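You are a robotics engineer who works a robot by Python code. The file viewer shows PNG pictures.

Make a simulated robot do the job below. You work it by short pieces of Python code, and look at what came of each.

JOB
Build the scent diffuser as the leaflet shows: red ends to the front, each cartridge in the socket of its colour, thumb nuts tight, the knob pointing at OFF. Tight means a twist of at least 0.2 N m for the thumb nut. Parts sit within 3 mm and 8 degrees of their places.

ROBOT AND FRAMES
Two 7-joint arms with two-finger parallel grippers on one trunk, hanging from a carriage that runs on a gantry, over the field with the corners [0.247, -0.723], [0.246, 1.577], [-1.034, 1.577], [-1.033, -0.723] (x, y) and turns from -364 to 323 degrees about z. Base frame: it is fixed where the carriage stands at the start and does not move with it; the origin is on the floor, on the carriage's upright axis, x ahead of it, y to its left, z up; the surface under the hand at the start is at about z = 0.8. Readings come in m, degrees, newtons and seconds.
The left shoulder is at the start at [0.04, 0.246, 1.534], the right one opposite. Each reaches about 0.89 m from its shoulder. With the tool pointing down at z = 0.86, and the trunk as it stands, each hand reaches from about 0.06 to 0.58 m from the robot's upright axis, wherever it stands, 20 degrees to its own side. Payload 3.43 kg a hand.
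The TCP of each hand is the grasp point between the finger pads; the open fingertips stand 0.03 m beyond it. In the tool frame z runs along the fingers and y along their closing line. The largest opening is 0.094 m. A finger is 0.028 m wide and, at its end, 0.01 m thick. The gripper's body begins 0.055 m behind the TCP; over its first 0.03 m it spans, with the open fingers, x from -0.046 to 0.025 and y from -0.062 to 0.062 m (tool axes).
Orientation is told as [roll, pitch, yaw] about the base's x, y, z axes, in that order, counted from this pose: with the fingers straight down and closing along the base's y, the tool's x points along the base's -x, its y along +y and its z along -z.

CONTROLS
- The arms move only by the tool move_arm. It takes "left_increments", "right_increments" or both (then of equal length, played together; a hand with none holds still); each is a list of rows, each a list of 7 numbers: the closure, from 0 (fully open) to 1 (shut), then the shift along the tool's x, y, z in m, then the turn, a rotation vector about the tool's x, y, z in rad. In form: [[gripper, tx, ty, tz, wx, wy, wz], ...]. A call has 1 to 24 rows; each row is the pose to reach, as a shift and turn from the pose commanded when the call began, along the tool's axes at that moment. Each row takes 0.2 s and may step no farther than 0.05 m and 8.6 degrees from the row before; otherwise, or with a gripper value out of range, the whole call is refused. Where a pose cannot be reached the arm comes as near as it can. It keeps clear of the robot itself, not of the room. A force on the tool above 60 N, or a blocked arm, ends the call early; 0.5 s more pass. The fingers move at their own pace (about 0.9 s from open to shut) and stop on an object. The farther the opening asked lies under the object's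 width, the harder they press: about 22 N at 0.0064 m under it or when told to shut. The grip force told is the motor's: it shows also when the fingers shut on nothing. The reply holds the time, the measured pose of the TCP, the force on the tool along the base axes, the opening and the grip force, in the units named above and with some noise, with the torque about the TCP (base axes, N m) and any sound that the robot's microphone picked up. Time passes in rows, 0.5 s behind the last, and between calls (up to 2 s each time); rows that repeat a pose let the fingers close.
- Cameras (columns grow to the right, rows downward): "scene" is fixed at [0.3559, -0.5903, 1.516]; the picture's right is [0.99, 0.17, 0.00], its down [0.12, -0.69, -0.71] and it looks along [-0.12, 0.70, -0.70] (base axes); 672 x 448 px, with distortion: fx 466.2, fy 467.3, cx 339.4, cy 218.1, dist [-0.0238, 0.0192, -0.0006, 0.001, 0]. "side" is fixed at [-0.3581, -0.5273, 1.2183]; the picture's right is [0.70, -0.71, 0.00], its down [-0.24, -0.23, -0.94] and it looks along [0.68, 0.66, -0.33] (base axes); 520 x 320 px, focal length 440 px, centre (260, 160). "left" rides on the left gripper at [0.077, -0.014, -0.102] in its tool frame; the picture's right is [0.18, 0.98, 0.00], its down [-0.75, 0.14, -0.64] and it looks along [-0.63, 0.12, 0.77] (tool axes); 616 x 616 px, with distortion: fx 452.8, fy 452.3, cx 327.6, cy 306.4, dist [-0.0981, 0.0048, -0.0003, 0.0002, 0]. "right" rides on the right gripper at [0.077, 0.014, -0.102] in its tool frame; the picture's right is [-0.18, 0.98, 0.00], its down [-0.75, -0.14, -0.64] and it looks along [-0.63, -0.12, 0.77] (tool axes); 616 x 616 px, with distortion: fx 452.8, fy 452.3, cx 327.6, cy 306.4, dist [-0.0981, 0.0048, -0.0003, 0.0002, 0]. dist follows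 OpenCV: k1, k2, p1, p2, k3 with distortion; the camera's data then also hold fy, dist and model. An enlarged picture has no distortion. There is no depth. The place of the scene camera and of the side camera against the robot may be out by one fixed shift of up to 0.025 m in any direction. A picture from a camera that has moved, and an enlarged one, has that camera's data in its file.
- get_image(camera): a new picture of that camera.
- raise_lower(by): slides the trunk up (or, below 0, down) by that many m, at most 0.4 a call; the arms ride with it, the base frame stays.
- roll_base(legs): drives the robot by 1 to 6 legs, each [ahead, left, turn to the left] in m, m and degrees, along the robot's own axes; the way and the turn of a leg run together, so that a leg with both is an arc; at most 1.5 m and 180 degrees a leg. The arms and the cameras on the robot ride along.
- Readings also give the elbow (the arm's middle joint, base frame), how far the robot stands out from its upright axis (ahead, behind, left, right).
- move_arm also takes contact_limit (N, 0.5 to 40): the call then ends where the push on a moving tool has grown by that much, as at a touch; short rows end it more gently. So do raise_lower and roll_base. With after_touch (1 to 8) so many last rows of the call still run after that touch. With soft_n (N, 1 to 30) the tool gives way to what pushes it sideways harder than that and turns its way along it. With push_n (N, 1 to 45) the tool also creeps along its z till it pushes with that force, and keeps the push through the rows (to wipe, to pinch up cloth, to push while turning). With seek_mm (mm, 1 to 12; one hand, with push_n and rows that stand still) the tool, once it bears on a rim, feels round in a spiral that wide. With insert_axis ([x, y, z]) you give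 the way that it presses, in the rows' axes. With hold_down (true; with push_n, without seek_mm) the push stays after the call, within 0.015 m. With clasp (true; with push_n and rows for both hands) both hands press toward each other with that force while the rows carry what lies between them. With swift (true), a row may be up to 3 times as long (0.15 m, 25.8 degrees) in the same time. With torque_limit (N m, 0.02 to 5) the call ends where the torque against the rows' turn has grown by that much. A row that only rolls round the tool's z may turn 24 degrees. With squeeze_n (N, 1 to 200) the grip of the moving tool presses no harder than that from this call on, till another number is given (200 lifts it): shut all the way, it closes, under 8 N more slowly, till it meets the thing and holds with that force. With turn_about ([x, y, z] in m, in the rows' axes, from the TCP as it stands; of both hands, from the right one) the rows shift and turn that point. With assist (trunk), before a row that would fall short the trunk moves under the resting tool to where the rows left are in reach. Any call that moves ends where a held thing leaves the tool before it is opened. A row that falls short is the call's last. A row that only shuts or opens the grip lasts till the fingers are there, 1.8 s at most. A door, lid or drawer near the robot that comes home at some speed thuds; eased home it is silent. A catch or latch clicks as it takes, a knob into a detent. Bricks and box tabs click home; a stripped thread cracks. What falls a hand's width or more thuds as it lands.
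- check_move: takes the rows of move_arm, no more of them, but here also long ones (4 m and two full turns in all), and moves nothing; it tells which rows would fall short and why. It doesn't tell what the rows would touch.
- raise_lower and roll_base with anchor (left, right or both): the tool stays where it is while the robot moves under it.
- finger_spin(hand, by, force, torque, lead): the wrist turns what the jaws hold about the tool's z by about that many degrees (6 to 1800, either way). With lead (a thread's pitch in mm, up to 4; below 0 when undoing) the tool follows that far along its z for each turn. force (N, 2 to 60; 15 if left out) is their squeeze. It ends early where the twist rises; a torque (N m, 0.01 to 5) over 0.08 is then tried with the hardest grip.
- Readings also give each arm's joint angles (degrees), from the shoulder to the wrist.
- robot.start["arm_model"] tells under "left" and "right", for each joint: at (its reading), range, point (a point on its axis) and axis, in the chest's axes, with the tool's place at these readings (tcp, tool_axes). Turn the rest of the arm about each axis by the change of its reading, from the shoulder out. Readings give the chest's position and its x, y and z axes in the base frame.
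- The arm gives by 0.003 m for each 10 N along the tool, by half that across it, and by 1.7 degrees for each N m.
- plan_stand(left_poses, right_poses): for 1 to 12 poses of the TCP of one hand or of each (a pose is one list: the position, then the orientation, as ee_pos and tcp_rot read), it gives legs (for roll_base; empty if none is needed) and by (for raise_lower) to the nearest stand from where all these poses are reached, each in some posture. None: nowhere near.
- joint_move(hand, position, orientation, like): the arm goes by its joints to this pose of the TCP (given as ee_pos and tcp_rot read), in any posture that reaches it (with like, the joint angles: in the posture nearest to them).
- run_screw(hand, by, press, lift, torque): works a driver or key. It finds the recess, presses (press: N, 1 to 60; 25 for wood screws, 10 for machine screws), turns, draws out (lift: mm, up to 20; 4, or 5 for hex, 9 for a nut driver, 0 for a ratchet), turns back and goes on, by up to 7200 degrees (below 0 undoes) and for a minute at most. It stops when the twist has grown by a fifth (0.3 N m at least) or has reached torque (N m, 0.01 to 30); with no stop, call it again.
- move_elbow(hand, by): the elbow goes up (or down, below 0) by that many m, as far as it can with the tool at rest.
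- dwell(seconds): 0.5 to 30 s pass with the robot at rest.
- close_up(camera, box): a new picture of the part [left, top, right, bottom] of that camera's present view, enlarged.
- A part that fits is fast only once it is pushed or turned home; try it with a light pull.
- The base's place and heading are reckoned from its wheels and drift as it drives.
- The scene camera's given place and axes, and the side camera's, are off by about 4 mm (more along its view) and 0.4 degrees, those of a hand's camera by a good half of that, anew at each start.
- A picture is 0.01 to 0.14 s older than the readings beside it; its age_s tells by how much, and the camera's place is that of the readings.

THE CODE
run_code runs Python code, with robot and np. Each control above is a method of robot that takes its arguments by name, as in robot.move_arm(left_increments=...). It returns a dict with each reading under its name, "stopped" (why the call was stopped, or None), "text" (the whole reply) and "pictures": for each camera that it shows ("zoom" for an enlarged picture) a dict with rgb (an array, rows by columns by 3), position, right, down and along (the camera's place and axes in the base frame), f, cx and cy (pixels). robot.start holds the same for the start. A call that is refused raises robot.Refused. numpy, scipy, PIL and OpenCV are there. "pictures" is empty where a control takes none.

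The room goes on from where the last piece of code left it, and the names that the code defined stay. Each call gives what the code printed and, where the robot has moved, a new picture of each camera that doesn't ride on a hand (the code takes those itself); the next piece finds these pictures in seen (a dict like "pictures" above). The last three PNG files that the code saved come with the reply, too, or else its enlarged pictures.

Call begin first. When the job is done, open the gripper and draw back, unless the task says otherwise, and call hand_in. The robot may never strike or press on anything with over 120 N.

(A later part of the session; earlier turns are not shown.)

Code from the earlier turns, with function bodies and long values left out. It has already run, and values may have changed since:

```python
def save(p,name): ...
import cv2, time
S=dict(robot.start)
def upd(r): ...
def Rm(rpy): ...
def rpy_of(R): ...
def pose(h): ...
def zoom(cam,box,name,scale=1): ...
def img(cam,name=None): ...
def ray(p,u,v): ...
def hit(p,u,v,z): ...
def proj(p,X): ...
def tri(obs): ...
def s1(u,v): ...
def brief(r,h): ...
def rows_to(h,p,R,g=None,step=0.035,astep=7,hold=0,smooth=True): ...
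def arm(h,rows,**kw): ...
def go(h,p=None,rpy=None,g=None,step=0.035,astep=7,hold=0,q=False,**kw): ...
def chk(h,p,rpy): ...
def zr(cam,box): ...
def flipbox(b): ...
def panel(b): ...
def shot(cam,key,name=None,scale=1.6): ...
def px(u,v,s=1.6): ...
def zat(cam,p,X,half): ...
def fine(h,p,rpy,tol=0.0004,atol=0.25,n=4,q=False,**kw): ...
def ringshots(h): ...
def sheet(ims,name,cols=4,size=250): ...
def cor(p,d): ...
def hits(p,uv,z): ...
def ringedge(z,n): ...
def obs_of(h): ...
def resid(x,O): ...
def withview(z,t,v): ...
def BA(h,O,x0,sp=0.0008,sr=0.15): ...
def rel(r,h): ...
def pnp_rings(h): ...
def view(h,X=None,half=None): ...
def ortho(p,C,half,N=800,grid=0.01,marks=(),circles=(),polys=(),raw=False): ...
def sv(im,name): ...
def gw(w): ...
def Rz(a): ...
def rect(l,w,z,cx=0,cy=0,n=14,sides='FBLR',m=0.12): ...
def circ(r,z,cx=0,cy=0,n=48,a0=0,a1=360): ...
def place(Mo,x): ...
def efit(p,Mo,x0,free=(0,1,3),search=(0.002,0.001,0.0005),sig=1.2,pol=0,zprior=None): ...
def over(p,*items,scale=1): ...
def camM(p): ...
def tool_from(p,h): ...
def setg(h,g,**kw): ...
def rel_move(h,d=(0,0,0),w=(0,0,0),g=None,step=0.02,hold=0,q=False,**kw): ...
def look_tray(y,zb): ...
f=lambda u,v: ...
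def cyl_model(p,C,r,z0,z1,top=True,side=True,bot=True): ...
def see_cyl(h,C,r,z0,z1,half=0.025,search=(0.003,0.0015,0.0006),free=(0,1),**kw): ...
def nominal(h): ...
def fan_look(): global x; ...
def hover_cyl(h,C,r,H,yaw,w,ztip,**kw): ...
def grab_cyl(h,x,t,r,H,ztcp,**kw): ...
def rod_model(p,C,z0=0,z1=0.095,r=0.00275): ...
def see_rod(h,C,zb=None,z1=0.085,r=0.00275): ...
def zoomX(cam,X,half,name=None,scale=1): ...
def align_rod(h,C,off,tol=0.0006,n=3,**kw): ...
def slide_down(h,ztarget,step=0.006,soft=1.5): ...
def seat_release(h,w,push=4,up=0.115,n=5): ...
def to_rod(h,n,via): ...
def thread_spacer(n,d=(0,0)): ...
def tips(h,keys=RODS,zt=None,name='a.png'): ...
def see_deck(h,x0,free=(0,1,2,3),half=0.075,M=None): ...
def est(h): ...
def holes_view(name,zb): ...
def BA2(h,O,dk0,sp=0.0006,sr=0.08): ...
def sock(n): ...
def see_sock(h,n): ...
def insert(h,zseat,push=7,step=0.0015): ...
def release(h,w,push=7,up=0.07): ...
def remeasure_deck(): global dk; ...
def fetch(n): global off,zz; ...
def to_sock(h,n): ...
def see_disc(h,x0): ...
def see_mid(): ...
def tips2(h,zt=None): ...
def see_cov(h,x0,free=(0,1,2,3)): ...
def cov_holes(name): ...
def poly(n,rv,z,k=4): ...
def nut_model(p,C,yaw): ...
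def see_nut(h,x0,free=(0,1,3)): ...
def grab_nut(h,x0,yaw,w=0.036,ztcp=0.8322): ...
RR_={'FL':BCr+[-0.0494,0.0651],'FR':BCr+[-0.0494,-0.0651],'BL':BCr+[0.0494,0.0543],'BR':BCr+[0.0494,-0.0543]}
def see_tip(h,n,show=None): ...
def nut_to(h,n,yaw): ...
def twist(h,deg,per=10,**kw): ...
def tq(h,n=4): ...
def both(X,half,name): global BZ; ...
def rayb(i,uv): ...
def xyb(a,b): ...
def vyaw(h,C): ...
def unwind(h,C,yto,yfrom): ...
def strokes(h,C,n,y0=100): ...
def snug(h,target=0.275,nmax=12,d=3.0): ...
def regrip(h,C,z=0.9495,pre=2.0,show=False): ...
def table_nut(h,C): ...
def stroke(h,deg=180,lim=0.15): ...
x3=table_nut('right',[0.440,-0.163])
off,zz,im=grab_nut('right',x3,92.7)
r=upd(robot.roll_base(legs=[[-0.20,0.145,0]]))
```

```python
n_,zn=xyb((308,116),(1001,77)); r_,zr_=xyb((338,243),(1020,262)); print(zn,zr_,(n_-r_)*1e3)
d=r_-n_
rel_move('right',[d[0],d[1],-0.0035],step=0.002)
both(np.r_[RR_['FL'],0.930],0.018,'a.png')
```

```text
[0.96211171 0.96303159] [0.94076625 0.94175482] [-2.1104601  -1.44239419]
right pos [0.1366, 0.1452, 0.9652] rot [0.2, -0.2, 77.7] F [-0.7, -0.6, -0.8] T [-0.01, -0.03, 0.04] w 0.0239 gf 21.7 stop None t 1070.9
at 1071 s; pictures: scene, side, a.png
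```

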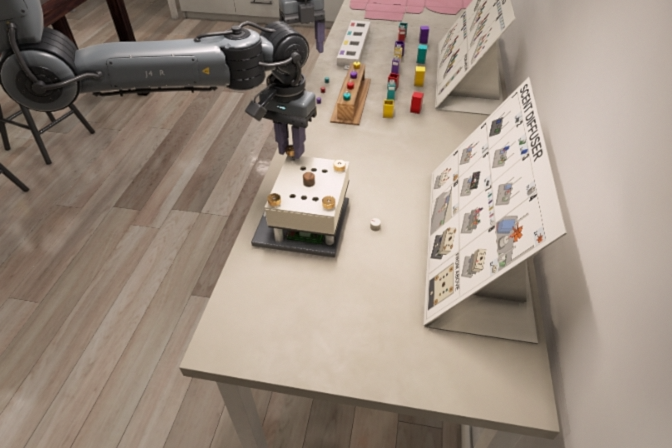

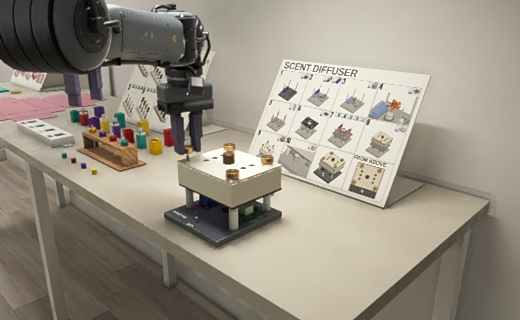

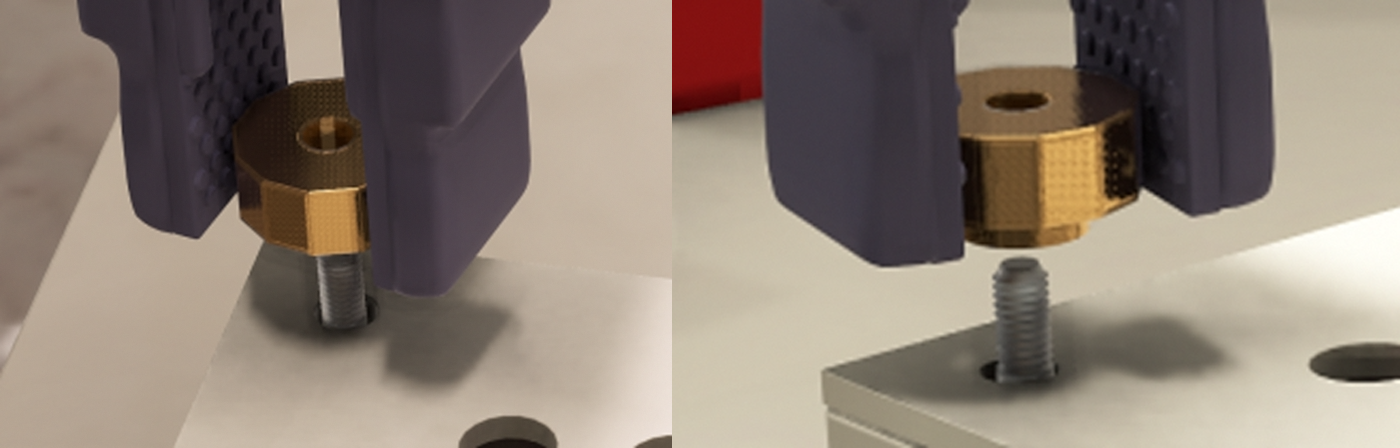

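```python
n_,zn=xyb((328,134),(1018,100)); print(zn,(n_-r_)*1e3)
d=r_-n_
rel_move('right',[d[0],d[1],-0.002],step=0.002)
r=arm('right',[[1,0,0,0,0,0,0]]*9,push_n=4,soft_n=1.0); brief(r,'right')
r=arm('right',[[1,0,0,0,0,0,0]]*5,push_n=4,soft_n=1.0); brief(r,'right')
both(np.r_[RR_['FL'],0.930],0.018,'a.png')
```

```text
[0.95917804 0.9598749 ] [ 0.23738145 -0.95604869]
right pos [0.134, 0.1455, 0.9621] rot [0.2, -0.2, 77.7] F [0.1, 0.0, -1.3] T [0.01, 0.03, -0.04] w 0.0239 gf 21.8 stop None t 1071.6
right pos [0.135, 0.146, 0.9495] rot [0.1, -0.2, 77.7] F [-1.1, -1.4, 2.7] T [0.01, -0.08, 0.0] w 0.0243 gf 21.9 stop None t 1073.6
right pos [0.1349, 0.146, 0.9495] rot [0.1, -0.2, 77.6] F [3.7, -0.2, 2.6] T [-0.04, 0.1, 0.01] w 0.0239 gf 21.9 stop None t 1074.8
at 1075 s; pictures: scene, side, a.png
```

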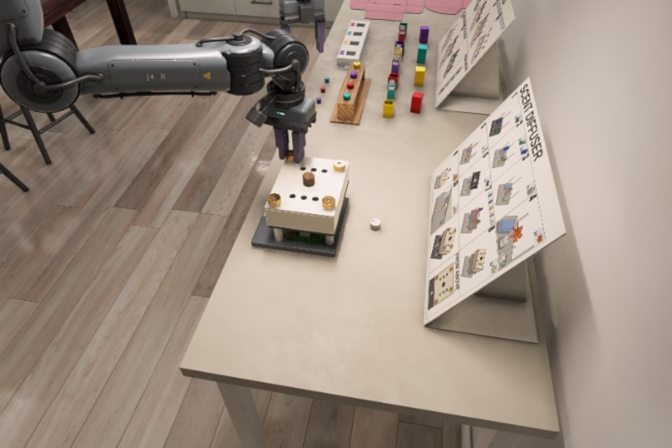

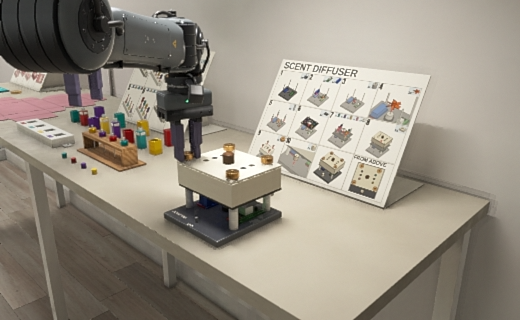

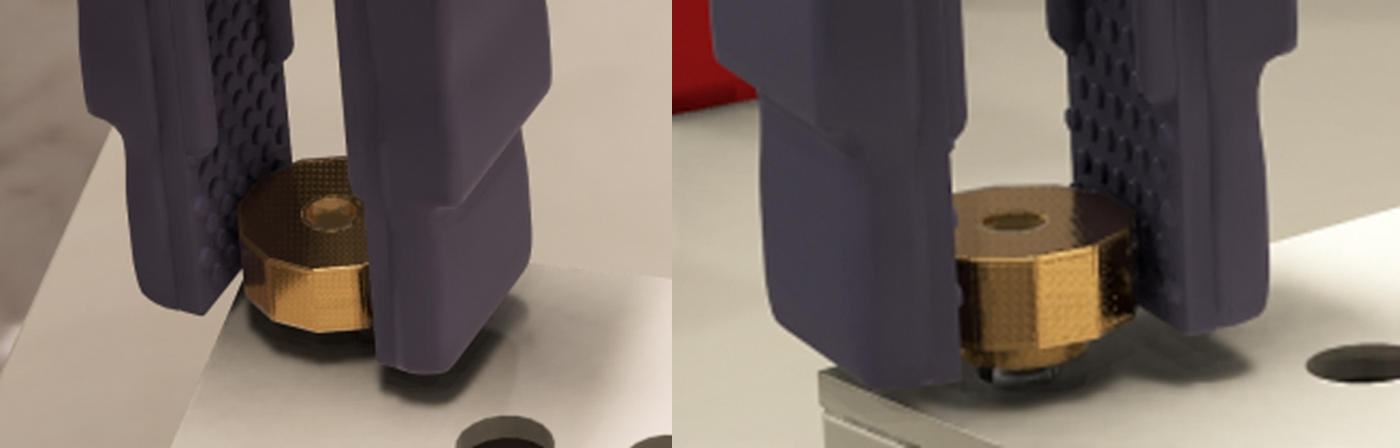

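```python
r,tight=stroke('right')
C=np.array([0.1353,0.1458,0.9515])
if not tight: r,tight=strokes('right',C,3)
both(np.r_[RR_['FL'],0.930],0.018,'a.png')
```

```text
grip [0.1349, 0.146, 0.9495] 77.6 0.0239 [2.2, 0.3, 2.7]
   [0.1345, 0.1463, 0.9493] [0.2, -0.2, 17.8] 0.0239 [0.0, -0.9, 3.1] 0.05 None None
   [0.1353, 0.1463, 0.9498] [0.3, -0.1, -42.1] 0.0239 [0.8, 0.5, 2.8] 0.03 None None
   [0.1357, 0.1464, 0.9496] [0.2, 0.3, -102.3] 0.0239 [2.5, 1.1, 1.4] 0.0 None None
grip [0.1357, 0.1466, 0.9496] 107.6 0.0241 [0.7, -0.4, 0.4]
   [0.1336, 0.1457, 0.9502] [-0.1, -0.2, 47.7] 0.0241 [-3.2, 1.3, 3.8] 0.03 None None
   [0.1343, 0.1474, 0.9499] [0.2, -0.2, -12.6] 0.0241 [-0.9, 2.9, 2.2] 0.03 None None
   [0.1338, 0.1473, 0.9493] [0.3, 0.2, -72.3] 0.0242 [1.5, 4.2, 2.0] 0.01 None None
grip [0.1349, 0.1464, 0.9512] 107.7 0.0242 [-0.4, -0.7, 0.1]
   [0.1349, 0.147, 0.9501] [0.1, 0.0, 47.7] 0.0242 [-0.5, -1.2, 4.2] 0.01 None None
   [0.1348, 0.1473, 0.95] [0.1, -0.1, -12.2] 0.0242 [-0.3, -0.8, 2.5] -0.03 None None
   [0.135, 0.1475, 0.9498] [0.1, 0.0, -72.0] 0.0242 [-1.3, 2.7, 4.1] 0.0 None None
grip [0.1347, 0.1444, 0.9536] 107.7 0.024 [0.4, 0.0, 0.8]
   [0.1351, 0.1473, 0.9536] [0.3, 0.3, 47.9] 0.024 [-2.8, -0.4, 3.8] 0.04 None None
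   [0.1351, 0.1466, 0.9522] [0.1, 0.4, -12.2] 0.0237 [-0.5, 3.1, 2.3] 0.06 None None
   [0.1359, 0.147, 0.9536] [-0.1, 0.1, -72.3] 0.024 [2.4, 2.8, 1.3] 0.02 None None
at 1129 s; pictures: scene, side, a.png
```

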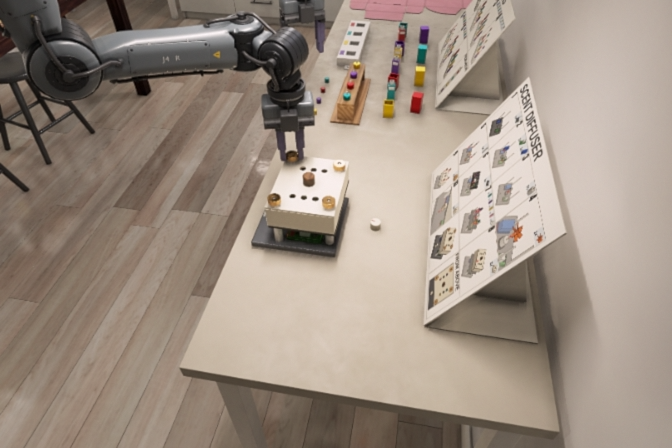

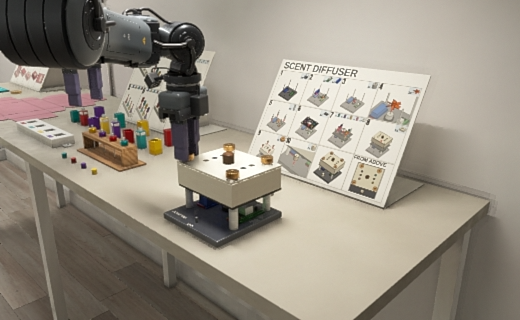

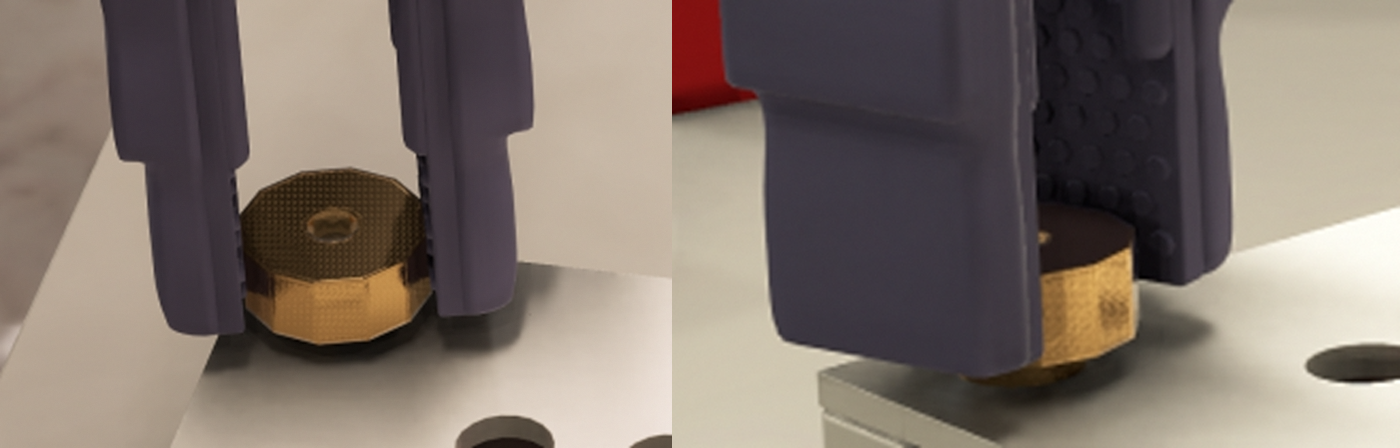

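```python
C=np.array([0.1351,0.1465,0.9505])
r,tight=strokes('right',C,3)
both(np.r_[RR_['FL'],0.930],0.018,'a.png')
```

```text
grip [0.1351, 0.1476, 0.9502] 107.9 0.0241 [2.4, 1.5, -0.5]
   [0.1357, 0.1476, 0.9511] [0.1, 0.0, 47.9] 0.024 [1.5, 1.3, 2.8] 0.02 None None
   [0.1347, 0.1458, 0.9502] [0.0, 0.0, -12.4] 0.024 [-0.9, -2.0, 2.4] 0.01 None None
   [0.1349, 0.1461, 0.9493] [0.0, 0.0, -72.3] 0.024 [-1.1, -2.4, 3.9] 0.01 None None
grip [0.1349, 0.1459, 0.9482] 107.8 0.024 [0.3, -0.4, -0.3]
   [0.1345, 0.1468, 0.9503] [0.2, 0.0, 47.7] 0.024 [-1.4, 0.3, 4.1] 0.03 None None
   [0.1348, 0.1463, 0.9491] [0.1, 0.3, -12.4] 0.0243 [-1.9, 1.9, 2.9] 0.05 None None
   [0.1352, 0.1468, 0.949] [0.2, 0.2, -72.2] 0.0239 [-0.9, 2.3, 2.5] 0.05 None None
grip [0.136, 0.145, 0.9505] 107.8 0.0242 [0.9, -0.3, 0.5]
   [0.1334, 0.1461, 0.9491] [0.3, 0.4, 48.3] 0.0241 [-2.9, 0.2, 4.3] 0.16 None None
at 1173 s; pictures: scene, side, a.png
```

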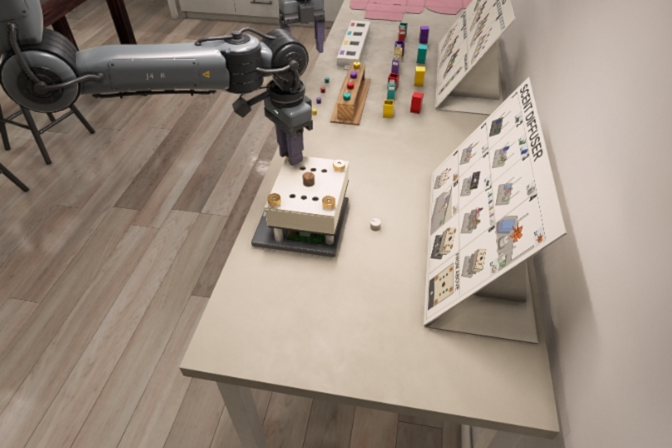

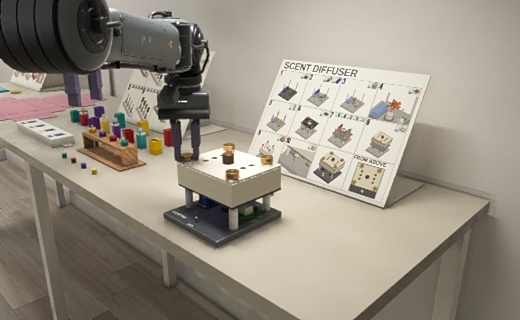

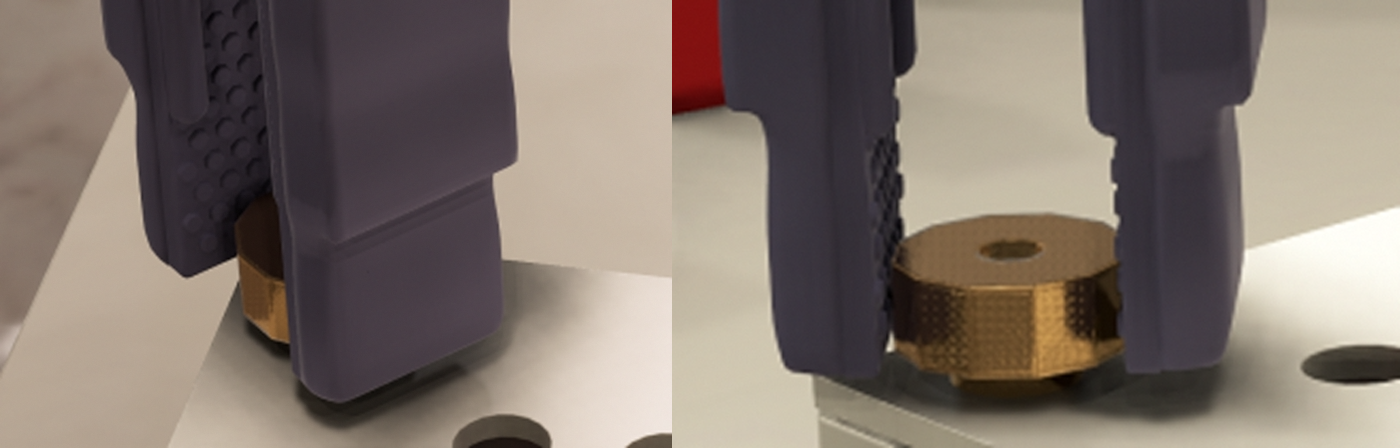

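```python
im=regrip('right',C[:2],pre=0)
snug('right',target=0.28,nmax=20,d=4)
```

```text
nut [0.1353 0.1476 0.9155 3.5213] vy%30 3.5 {'med': 0.048, 'inl': 0.68} nut-tool [1.  0.4] dy 0.6
grip [0.1333, 0.1462, 0.9494] 48.6 0.0242 [-0.3, 1.8, -0.2]
44.8 0.04 [-0.3, 1.5, -0.6] 0.0242 None
41.0 0.17 [0.8, 3.0, 0.2] 0.0242 None
36.9 0.12 [-2.6, 2.8, 0.2] 0.0242 None
32.9 0.19 [-3.2, 1.1, 0.6] 0.0242 None
28.7 0.19 [-2.9, -0.8, 1.3] 0.0242 None
24.8 0.22 [-2.1, 1.8, -0.5] 0.0242 None
20.5 0.18 [-6.1, 2.1, 1.4] 0.0242 None
16.8 0.2 [-1.8, 2.3, -0.3] 0.0242 None
12.8 0.2 [-3.4, 1.8, 1.0] 0.0242 None
8.7 0.21 [0.8, 3.8, 0.5] 0.0242 None
4.8 0.22 [0.4, 2.4, 0.3] 0.0242 None
0.9 0.21 [-2.6, 3.8, 0.8] 0.0242 None
-3.0 0.28 [-3.7, 3.0, -0.5] 0.0243 None
-7.2 0.25 [-2.4, 1.8, 0.9] 0.0244 None
-10.9 0.19 [0.5, 2.9, -0.8] 0.0245 None
-15.8 0.05 [1.2, 2.0, -2.8] 0.0245 None
-19.1 0.13 [0.7, 3.7, -0.4] 0.0246 None
slip
at 1191 s; pictures: scene, side, 1802_zoom.png
```

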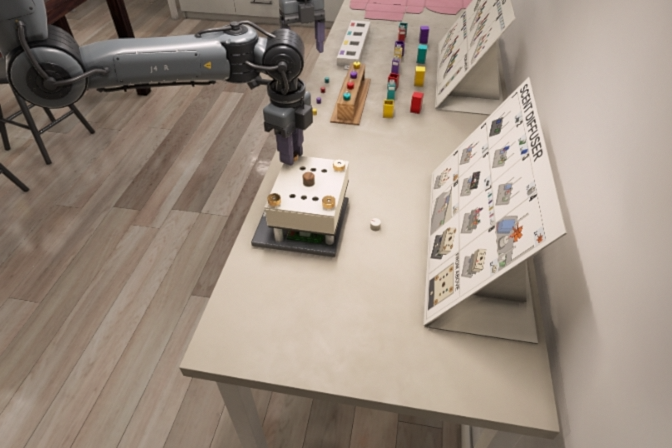

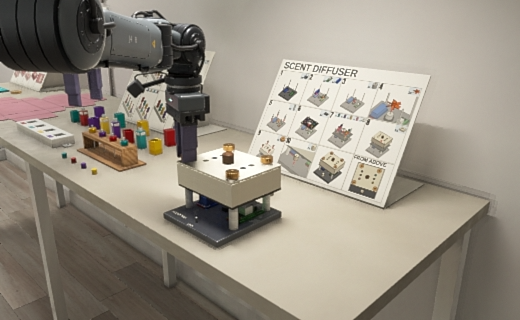

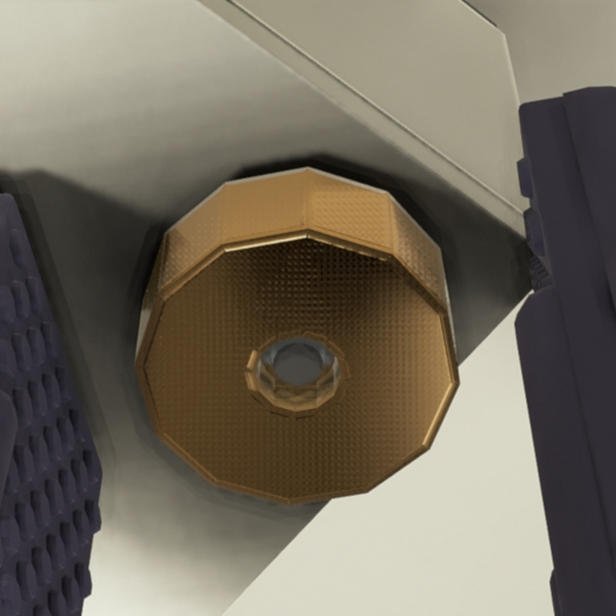

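```python
for k in range(2):
    im=regrip('right',C[:2],pre=0)
    snug('right',target=0.3,nmax=6,d=3)
setg('right',gw(0.040))
x,i,im=vyaw('right',C); print(np.round(x,4),x[3]%30,i)
both(np.r_[RR_['FL'],0.930],0.018,'a.png')
```

```text
nut [ 0.1349  0.1474  0.9155 13.1079] vy%30 13.1 {'med': 0.067, 'inl': 1.0} nut-tool [0.4 1.2] dy -12.0
grip [0.1347, 0.1469, 0.9504] -31.9 0.0241 [0.2, 0.7, 1.2]
-34.2 0.16 [-1.7, 0.1, 2.1] 0.0241 None
-37.3 0.11 [1.3, 0.0, 0.7] 0.0241 None
-40.0 0.26 [0.9, 0.2, -0.4] 0.0241 None
-43.2 0.24 [1.1, -1.1, -2.2] 0.0241 None
-46.1 0.24 [-1.4, -1.5, -0.3] 0.0241 None
-49.2 0.28 [0.1, 2.0, 0.5] 0.0241 None
nut [ 0.136   0.1459  0.9155 -1.0324] vy%30 29.0 {'med': 0.043, 'inl': 0.98} nut-tool [-1.   0.5] dy 3.5
grip [0.1346, 0.147, 0.9504] -46.4 0.0242 [-1.6, -0.6, -0.4]
-48.5 0.22 [-1.5, -1.3, -0.5] 0.0242 None
-51.8 0.11 [2.7, 0.6, -2.9] 0.0242 None
-54.6 0.24 [1.7, -0.4, -2.0] 0.024 None
-57.9 0.19 [2.2, 0.4, 0.5] 0.0241 None
-60.9 0.2 [1.6, 0.4, -0.4] 0.0243 None
-63.7 0.16 [2.1, 2.4, 0.2] 0.0248 None
slip
[ 0.135   0.147   0.9155 23.5757] 23.575658903141072 {'med': 0.023, 'inl': 1.0}
at 1210 s; pictures: scene, side, a.png
```

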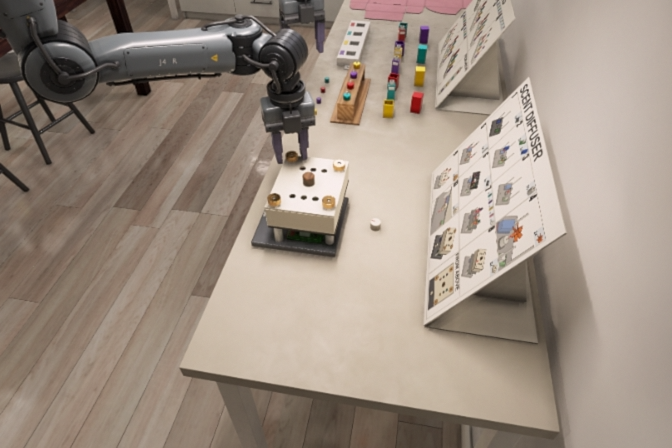

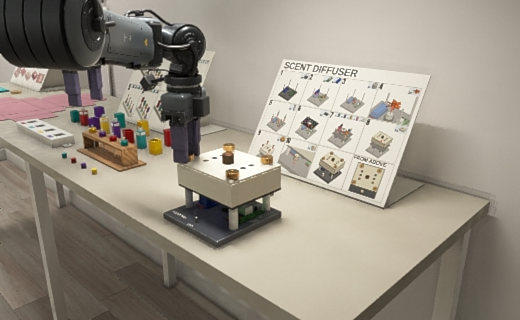

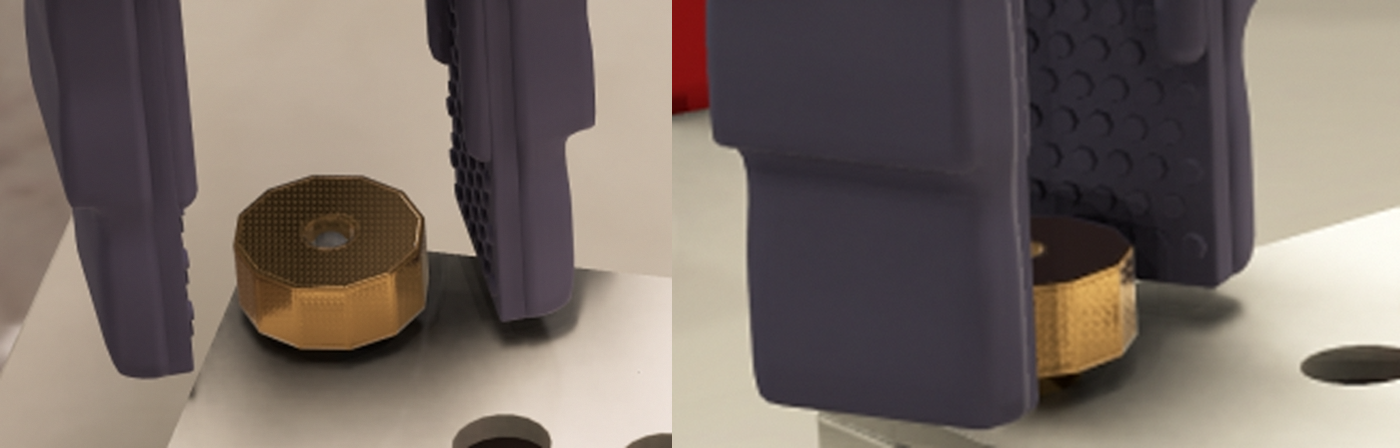

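```python
im=regrip('right',C[:2],pre=0)
snug('right',target=0.3,nmax=6,d=2.5)
setg('right',gw(0.040))
x,i,im=vyaw('right',C); print('FL',np.round(x,4),x[3]%30,i)
def recheck(name,xy,yaw=20):
    rel_move('right',[0,0,0.03],step=0.012,q=True)
    go('right',[*S['right_ee_pos'][:2],0.992],None,q=True)
    go('right',[*xy,0.992],[0,0,yaw],q=True)
    go('right',[*xy,0.968],[0,0,yaw],step=0.012,q=True)
    x,i,im=vyaw('right',xy); tc,_=tool_from(view('right'),'right'); d=x[:2]-tc[:2]; print(name,np.round(x,4),i,np.round(d*1e3,1))
    assert np.linalg.norm(d)<0.006 and i['inl']>0.6
    rel_move('right',[d[0],d[1],-0.005],q=True)
    rel_move('right',[0,0,0.951-S['right_ee_pos'][2]],step=0.004,contact_limit=3,q=True)
    im=regrip('right',x[:2],pre=0)
    snug('right',target=0.3,nmax=6,d=2.5)
    setg('right',gw(0.040))
    x,i,im=vyaw('right',x[:2]); print(name,np.round(x,4),x[3]%30,i); return im
im=recheck('FR',[0.1345,0.0165])
sv(im,'a.png')
```

```text
nut [ 0.135   0.147   0.9155 23.7095] vy%30 23.7 {'med': 0.024, 'inl': 1.0} nut-tool [-0.   0.3] dy 13.0
grip [0.1343, 0.148, 0.9497] -51.1 0.0239 [0.4, -0.1, 0.5]
-53.4 0.1 [1.0, 0.9, -0.3] 0.0242 None
-55.6 0.2 [1.8, 1.0, -3.6] 0.0242 None
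-58.3 0.21 [-0.5, 1.3, -1.1] 0.0243 None
-60.6 0.21 [-2.2, 2.0, 0.5] 0.0243 None
-62.8 0.2 [-0.5, 2.8, -0.2] 0.0244 None
-65.8 0.21 [-0.2, -0.2, -0.6] 0.0246 None
slip
FL [  0.1341   0.1471   0.9155 -12.0296] 17.970375749368458 {'med': 0.058, 'inl': 1.0}
FR [0.1359 0.0151 0.9155 6.5576] {'med': 0.049, 'inl': 1.0} [-1. -4.]
nut [0.1353 0.014  0.9155 6.3259] vy%30 6.3 {'med': 0.048, 'inl': 1.0} nut-tool [ 0.1 -0.6] dy 1.5
grip [0.1349, 0.0153, 0.9493] 21.2 0.024 [0.2, -0.7, 0.1]
19.3 0.26 [-0.3, 0.2, 0.3] 0.0241 None
16.9 0.2 [-0.4, -0.2, -0.2] 0.0241 None
14.2 0.27 [-0.6, 1.9, 0.3] 0.0241 None
11.4 0.17 [-0.5, 2.5, 0.8] 0.0241 None
9.6 0.26 [-0.7, 1.5, -0.1] 0.0241 None
6.5 0.19 [1.8, 0.1, -0.6] 0.0241 None
FR [1.35100e-01 1.41000e-02 9.15500e-01 2.45929e+01] 24.592904636478295 {'med': 0.015, 'inl': 1.0}
at 1236 s; pictures: scene, side, a.png
```

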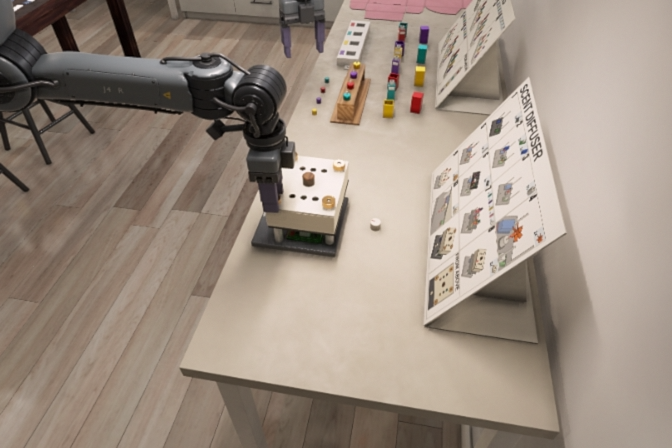

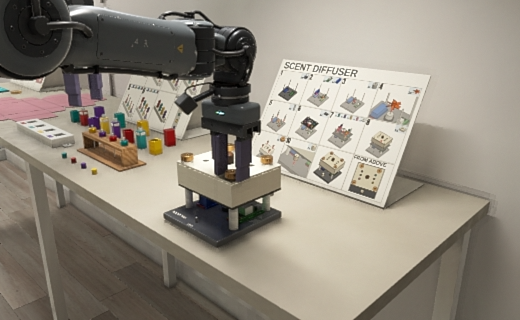

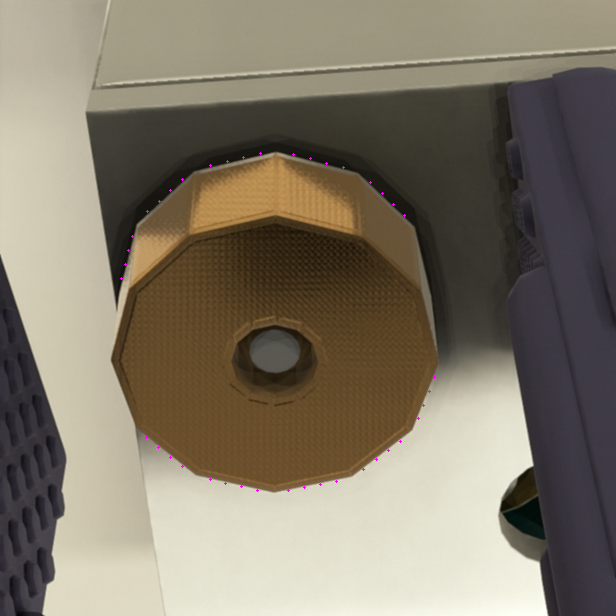

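```python
def snug2(h,n=3,d=6):
    for k in range(n):
        r=arm(h,[[1,0,0,0,0,0,np.radians(d)*j/3] for j in (1,2,3)])
        print(r[h+'_tcp_rot'][2],r[h+'_wrist_torque'][2],r[h+'_force'],r[h+'_gripper_width'],r.get('heard'))
        if r[h+'_gripper_width']>0.02455: print('slip'); break
regrip('right',[0.1351,0.0141],pre=0); snug2('right')
setg('right',gw(0.040)); x,i,im=vyaw('right',[0.1351,0.0141]); print('FR',x[3]%30,i)
im=recheck('BR',[0.2350,0.0262])
for k in range(2):
    regrip('right',[0.2350,0.0262],pre=0); snug2('right')
setg('right',gw(0.040)); x,i,im=vyaw('right',[0.2350,0.0262]); print('BR',np.round(x,4),x[3]%30,i)
sv(im,'a.png')
```

```text
nut [1.35200e-01 1.41000e-02 9.15500e-01 2.46326e+01] vy%30 24.6 {'med': 0.02, 'inl': 1.0} nut-tool [ 0.9 -0.3] dy 3.5
grip [0.1352, 0.0141, 0.9496] 9.9 0.0241 [-0.6, 1.3, 0.3]
4.0 0.1 [-0.3, 3.5, 1.0] 0.024 None
-1.5 0.3 [-0.6, 2.1, 0.3] 0.024 None
-8.0 0.11 [-0.8, -0.4, -4.1] 0.0244 None
FR 12.5553414332875 {'med': 0.06, 'inl': 0.95}
BR [ 0.2359  0.0256  0.9155 -1.8319] {'med': 0.051, 'inl': 1.0} [1.3 0.5]
nut [2.35700e-01 2.61000e-02 9.15500e-01 3.26182e+01] vy%30 2.6 {'med': 0.089, 'inl': 0.93} nut-tool [-0.6 -0.5] dy -2.1
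grip [0.2333, 0.0253, 0.9503] 17.7 0.0242 [0.7, 1.6, -0.5]
15.6 0.11 [-2.5, 2.5, 0.8] 0.0242 None
13.0 0.2 [-2.5, 1.9, 0.0] 0.0242 None
10.5 0.07 [1.6, 0.2, -3.3] 0.0242 None
8.4 0.28 [1.5, -0.1, -3.2] 0.0242 None
5.9 0.35 [-1.5, 1.3, -2.0] 0.0242 None
3.7 0.24 [-3.6, 1.8, -0.5] 0.0243 None
BR [ 0.2351  0.026   0.9155 18.8491] 18.849057550352203 {'med': 0.051, 'inl': 1.0}
nut [ 0.2351  0.0261  0.9155 -6.4696] vy%30 23.5 {'med': 0.06, 'inl': 1.0} nut-tool [0.5 0.3] dy 5.6
grip [0.2342, 0.0252, 0.9489] 8.2 0.0242 [-0.7, 2.8, 0.8]
2.8 0.25 [0.4, 2.0, 1.0] 0.0238 None
-2.8 0.28 [0.1, -0.7, 0.5] 0.0238 None
-9.5 0.08 [-0.7, 0.4, -3.8] 0.0239 None
nut [ 0.2337  0.0269  0.9155 10.3358] vy%30 10.3 {'med': 0.025, 'inl': 1.0} nut-tool [0.6 0. ] dy 4.8
grip [0.2338, 0.026, 0.9484] -5.2 0.0238 [-0.8, 1.7, -0.3]
-10.1 0.27 [-1.1, 0.8, 0.8] 0.0242 None
-16.6 0.21 [0.0, -0.5, 1.6] 0.0244 None
-22.3 0.14 [-1.6, 0.3, 0.5] 0.0244 None
BR [0.2353 0.0257 0.9155 8.0243] 8.024282582437378 {'med': 0.021, 'inl': 1.0}
at 1271 s; pictures: scene, side, a.png
```

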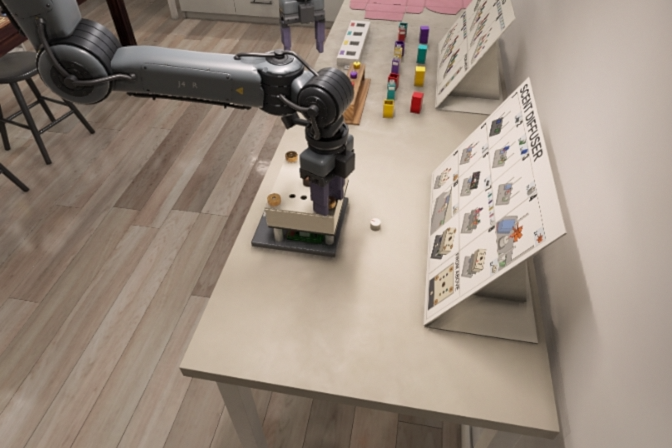

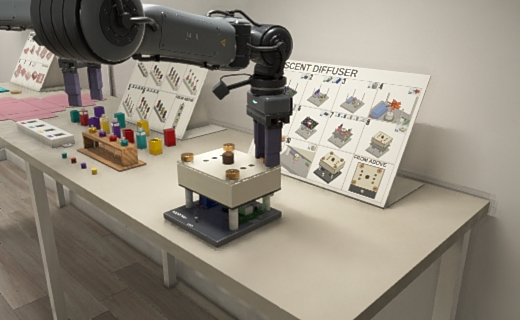

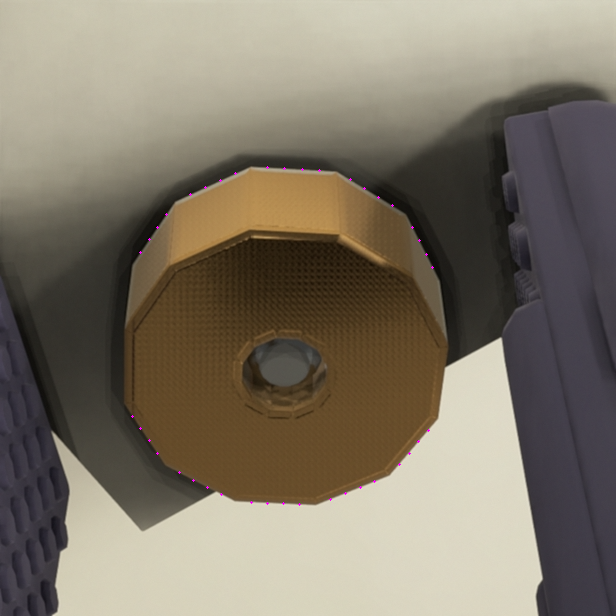

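```python
for name,xy in (('BL',[0.2350,0.1360]),('FL',[0.1341,0.1471])):
    im=recheck(name,xy)
    for k in range(2):
        regrip('right',xy,pre=0); snug2('right')
    setg('right',gw(0.040)); x,i,im=vyaw('right',xy); print(name,np.round(x,4),x[3]%30,i)
sv(im,'a.png')
```

```text
BL [ 0.2341  0.1366  0.9155 13.9913] {'med': 0.062, 'inl': 0.88} [-0.9 -2. ]
nut [ 0.2354  0.1356  0.9155 14.2482] vy%30 14.2 {'med': 0.05, 'inl': 0.84} nut-tool [-0.4 -1.7] dy 9.6
grip [0.2349, 0.136, 0.9504] 29.5 0.0241 [-0.5, 1.7, 1.6]
26.9 0.13 [0.2, -2.2, -0.4] 0.0241 None
25.0 0.25 [-0.9, 0.7, -0.6] 0.0241 None
22.4 0.17 [0.1, -1.1, 0.5] 0.0241 None
19.7 0.24 [0.0, -0.8, -0.8] 0.0241 None
17.1 0.25 [0.0, -0.2, 0.5] 0.0241 None
14.9 0.23 [-1.6, 0.0, 2.8] 0.0241 None
BL [0.2344 0.1352 0.9155 0.9401] 0.940104589988481 {'med': 0.072, 'inl': 0.91}
nut [0.2344 0.1352 0.9155 6.3347] vy%30 6.3 {'med': 0.073, 'inl': 0.75} nut-tool [-0.3 -0.5] dy 7.1
grip [0.2335, 0.1363, 0.9494] 21.4 0.024 [1.0, 0.2, 0.0]
15.8 0.18 [-0.1, 2.2, -0.6] 0.0241 None
10.1 0.28 [-2.9, -0.9, 0.5] 0.024 None
4.0 0.28 [-0.3, 1.4, -0.1] 0.0241 None
nut [ 0.2356  0.1365  0.9155 24.815 ] vy%30 24.8 {'med': 0.051, 'inl': 1.0} nut-tool [0.2 1. ] dy 6.4
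grip [0.2346, 0.1355, 0.9499] 9.8 0.0239 [0.0, 2.0, -0.4]
4.2 0.32 [0.3, 2.5, 0.0] 0.0239 None
-1.3 0.32 [-3.0, 2.3, 0.1] 0.024 None
-7.9 0.18 [-1.5, 2.6, 0.3] 0.0245 None
BL [ 0.2359  0.136   0.9155 15.5068] 15.506756830480354 {'med': 0.072, 'inl': 0.98}
FL [  0.1365   0.146    0.9155 -12.653 ] {'med': 0.083, 'inl': 1.0} [ 0.  -0.3]
nut [ 0.135   0.1458  0.9155 19.5515] vy%30 19.6 {'med': 0.053, 'inl': 0.97} nut-tool [-0.4  1. ] dy 14.7
grip [0.1355, 0.146, 0.9505] 34.5 0.024 [-1.1, 1.3, 0.4]
33.0 0.2 [-1.6, 1.1, 0.8] 0.024 None
30.4 0.24 [-1.8, 2.5, 3.4] 0.024 None
27.5 0.29 [-2.2, 2.2, 1.7] 0.0241 None
24.8 0.21 [-3.6, -0.4, 2.9] 0.0244 None
22.7 0.23 [-0.6, -0.1, -0.9] 0.0245 None
20.1 0.25 [-1.7, 1.7, 0.0] 0.0246 None
slip
FL [ 0.1356  0.1462  0.9155 16.4503] 16.45029610949111 {'med': 0.057, 'inl': 0.95}
nut [ 0.1357  0.1462  0.9155 16.5479] vy%30 16.5 {'med': 0.069, 'inl': 0.98} nut-tool [-0.4 -0.1] dy 11.8
grip [0.1357, 0.1461, 0.9501] 31.5 0.024 [-1.4, 0.6, 0.5]
26.2 0.29 [-0.7, 1.9, 0.2] 0.0241 None
19.7 0.23 [-0.7, -0.5, -0.4] 0.0245 None
13.7 0.15 [-1.7, 2.0, -0.3] 0.0246 None
slip
nut [ 0.1355  0.147   0.9155 14.0066] vy%30 14.0 {'med': 0.057, 'inl': 0.97} nut-tool [-0.   0.5] dy -14.2
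grip [0.1346, 0.1462, 0.9504] -0.9 0.0237 [0.5, 0.4, -0.2]
-6.1 0.26 [0.1, 1.0, 0.3] 0.0237 None
-12.5 0.11 [-0.3, 3.0, 0.7] 0.0246 None
slip
FL [ 0.1365  0.1463  0.9155 10.5651] 10.565140765425928 {'med': 0.015, 'inl': 0.98}
at 1324 s; pictures: scene, side, a.png
```

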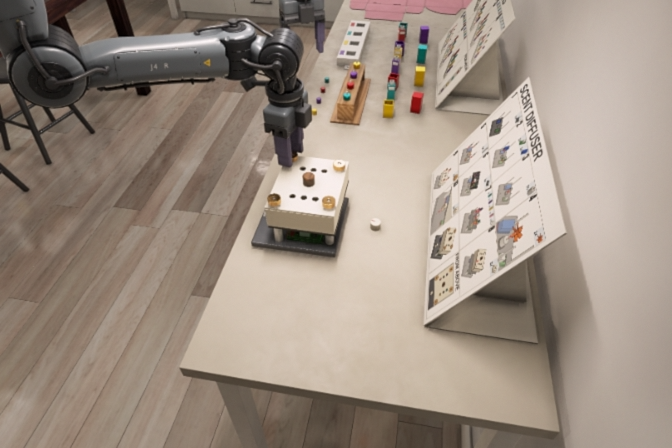

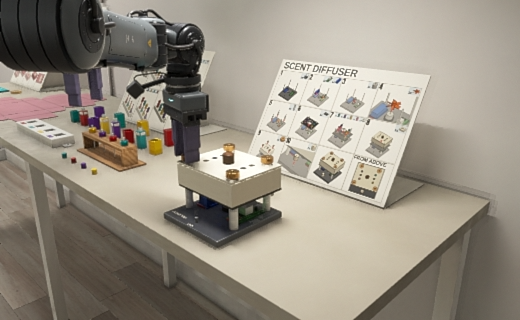

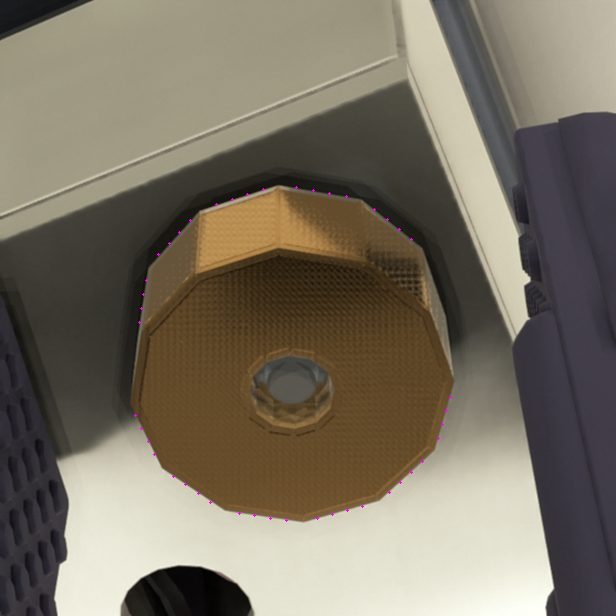

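```python
rel_move('right',[0,0,0.035],step=0.012,q=True)
go('right',[0.075,0.10,0.99],[0,0,0],q=True)
go('right',[0.070,0.075,0.90],[0,0,0],g=gw(0.06),step=0.02)
p=view('right',[0.10,0.081,0.82],0.04)
sv(np.hstack([cv2.resize(p['rgb'],(700,700)),ortho(p,[0.10,0.081,0.815],0.04,700,grid=0.01)]),'a.png')
z=zoom('side',[268,135,322,185],'b.png')
```

```text
right pos [0.0708, 0.077, 0.9015] rot [0.1, 0.5, -0.3] F [-0.4, -0.3, -0.7] T [0.04, 0.02, -0.02] w 0.0606 gf 0.0 stop None t 1327.5
at 1327 s; pictures: scene, side, a.png, b.png
```

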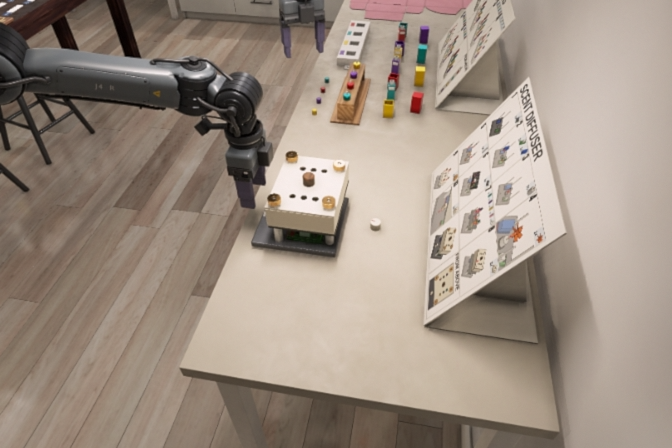

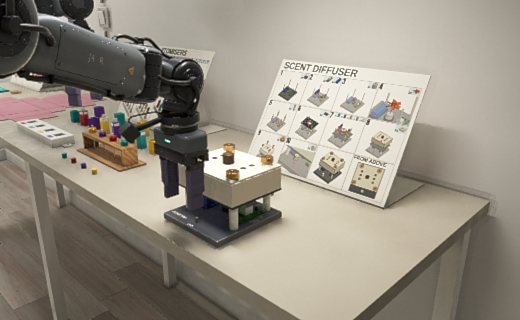

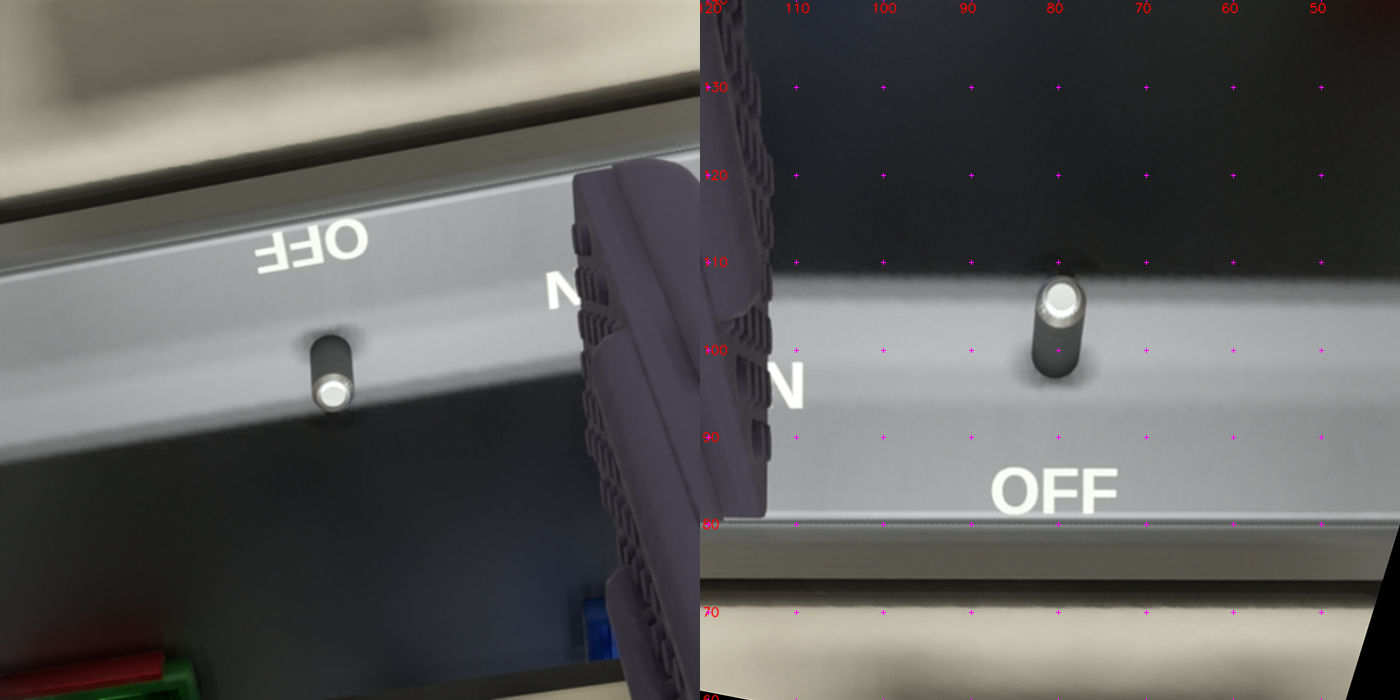

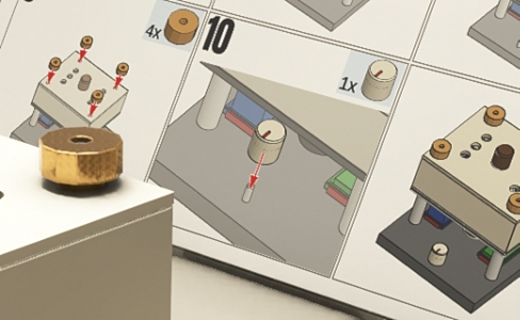

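```python
go('right',[0.070,0.075,1.0],[0,0,0],q=True)
go('right',[0.20,0.08,1.0],[0,0,45],q=True)
r=upd(robot.roll_base(legs=[[0.08,-0.06,0]])); print(r['robot x, y, heading'],r['right_ee_pos'])
go('right',[0.318,0.095,1.0],[0,0,90],g=gw(0.045),q=True)
go('right',[0.318,0.095,0.885],[0,0,90],step=0.02)
p=view('right',[0.318,0.0977,0.81],0.025)
sv(np.hstack([cv2.resize(p['rgb'],(600,600)),ortho(p,[0.318,0.0977,0.816],0.02,600,grid=0.005)]),'a.png')
both([0.318,0.0977,0.81],0.03,'b.png')
```

```text
[-0.1309, 0.1345, -0.2] [0.2765, 0.0188, 0.9993]
right pos [0.3186, 0.0954, 0.884] rot [0.0, 0.1, 90.1] F [-0.1, -0.5, 0.3] T [0.04, -0.02, 0.01] w 0.0455 gf 0.1 stop None t 1335.2
at 1335 s; pictures: scene, side, a.png, b.png
```

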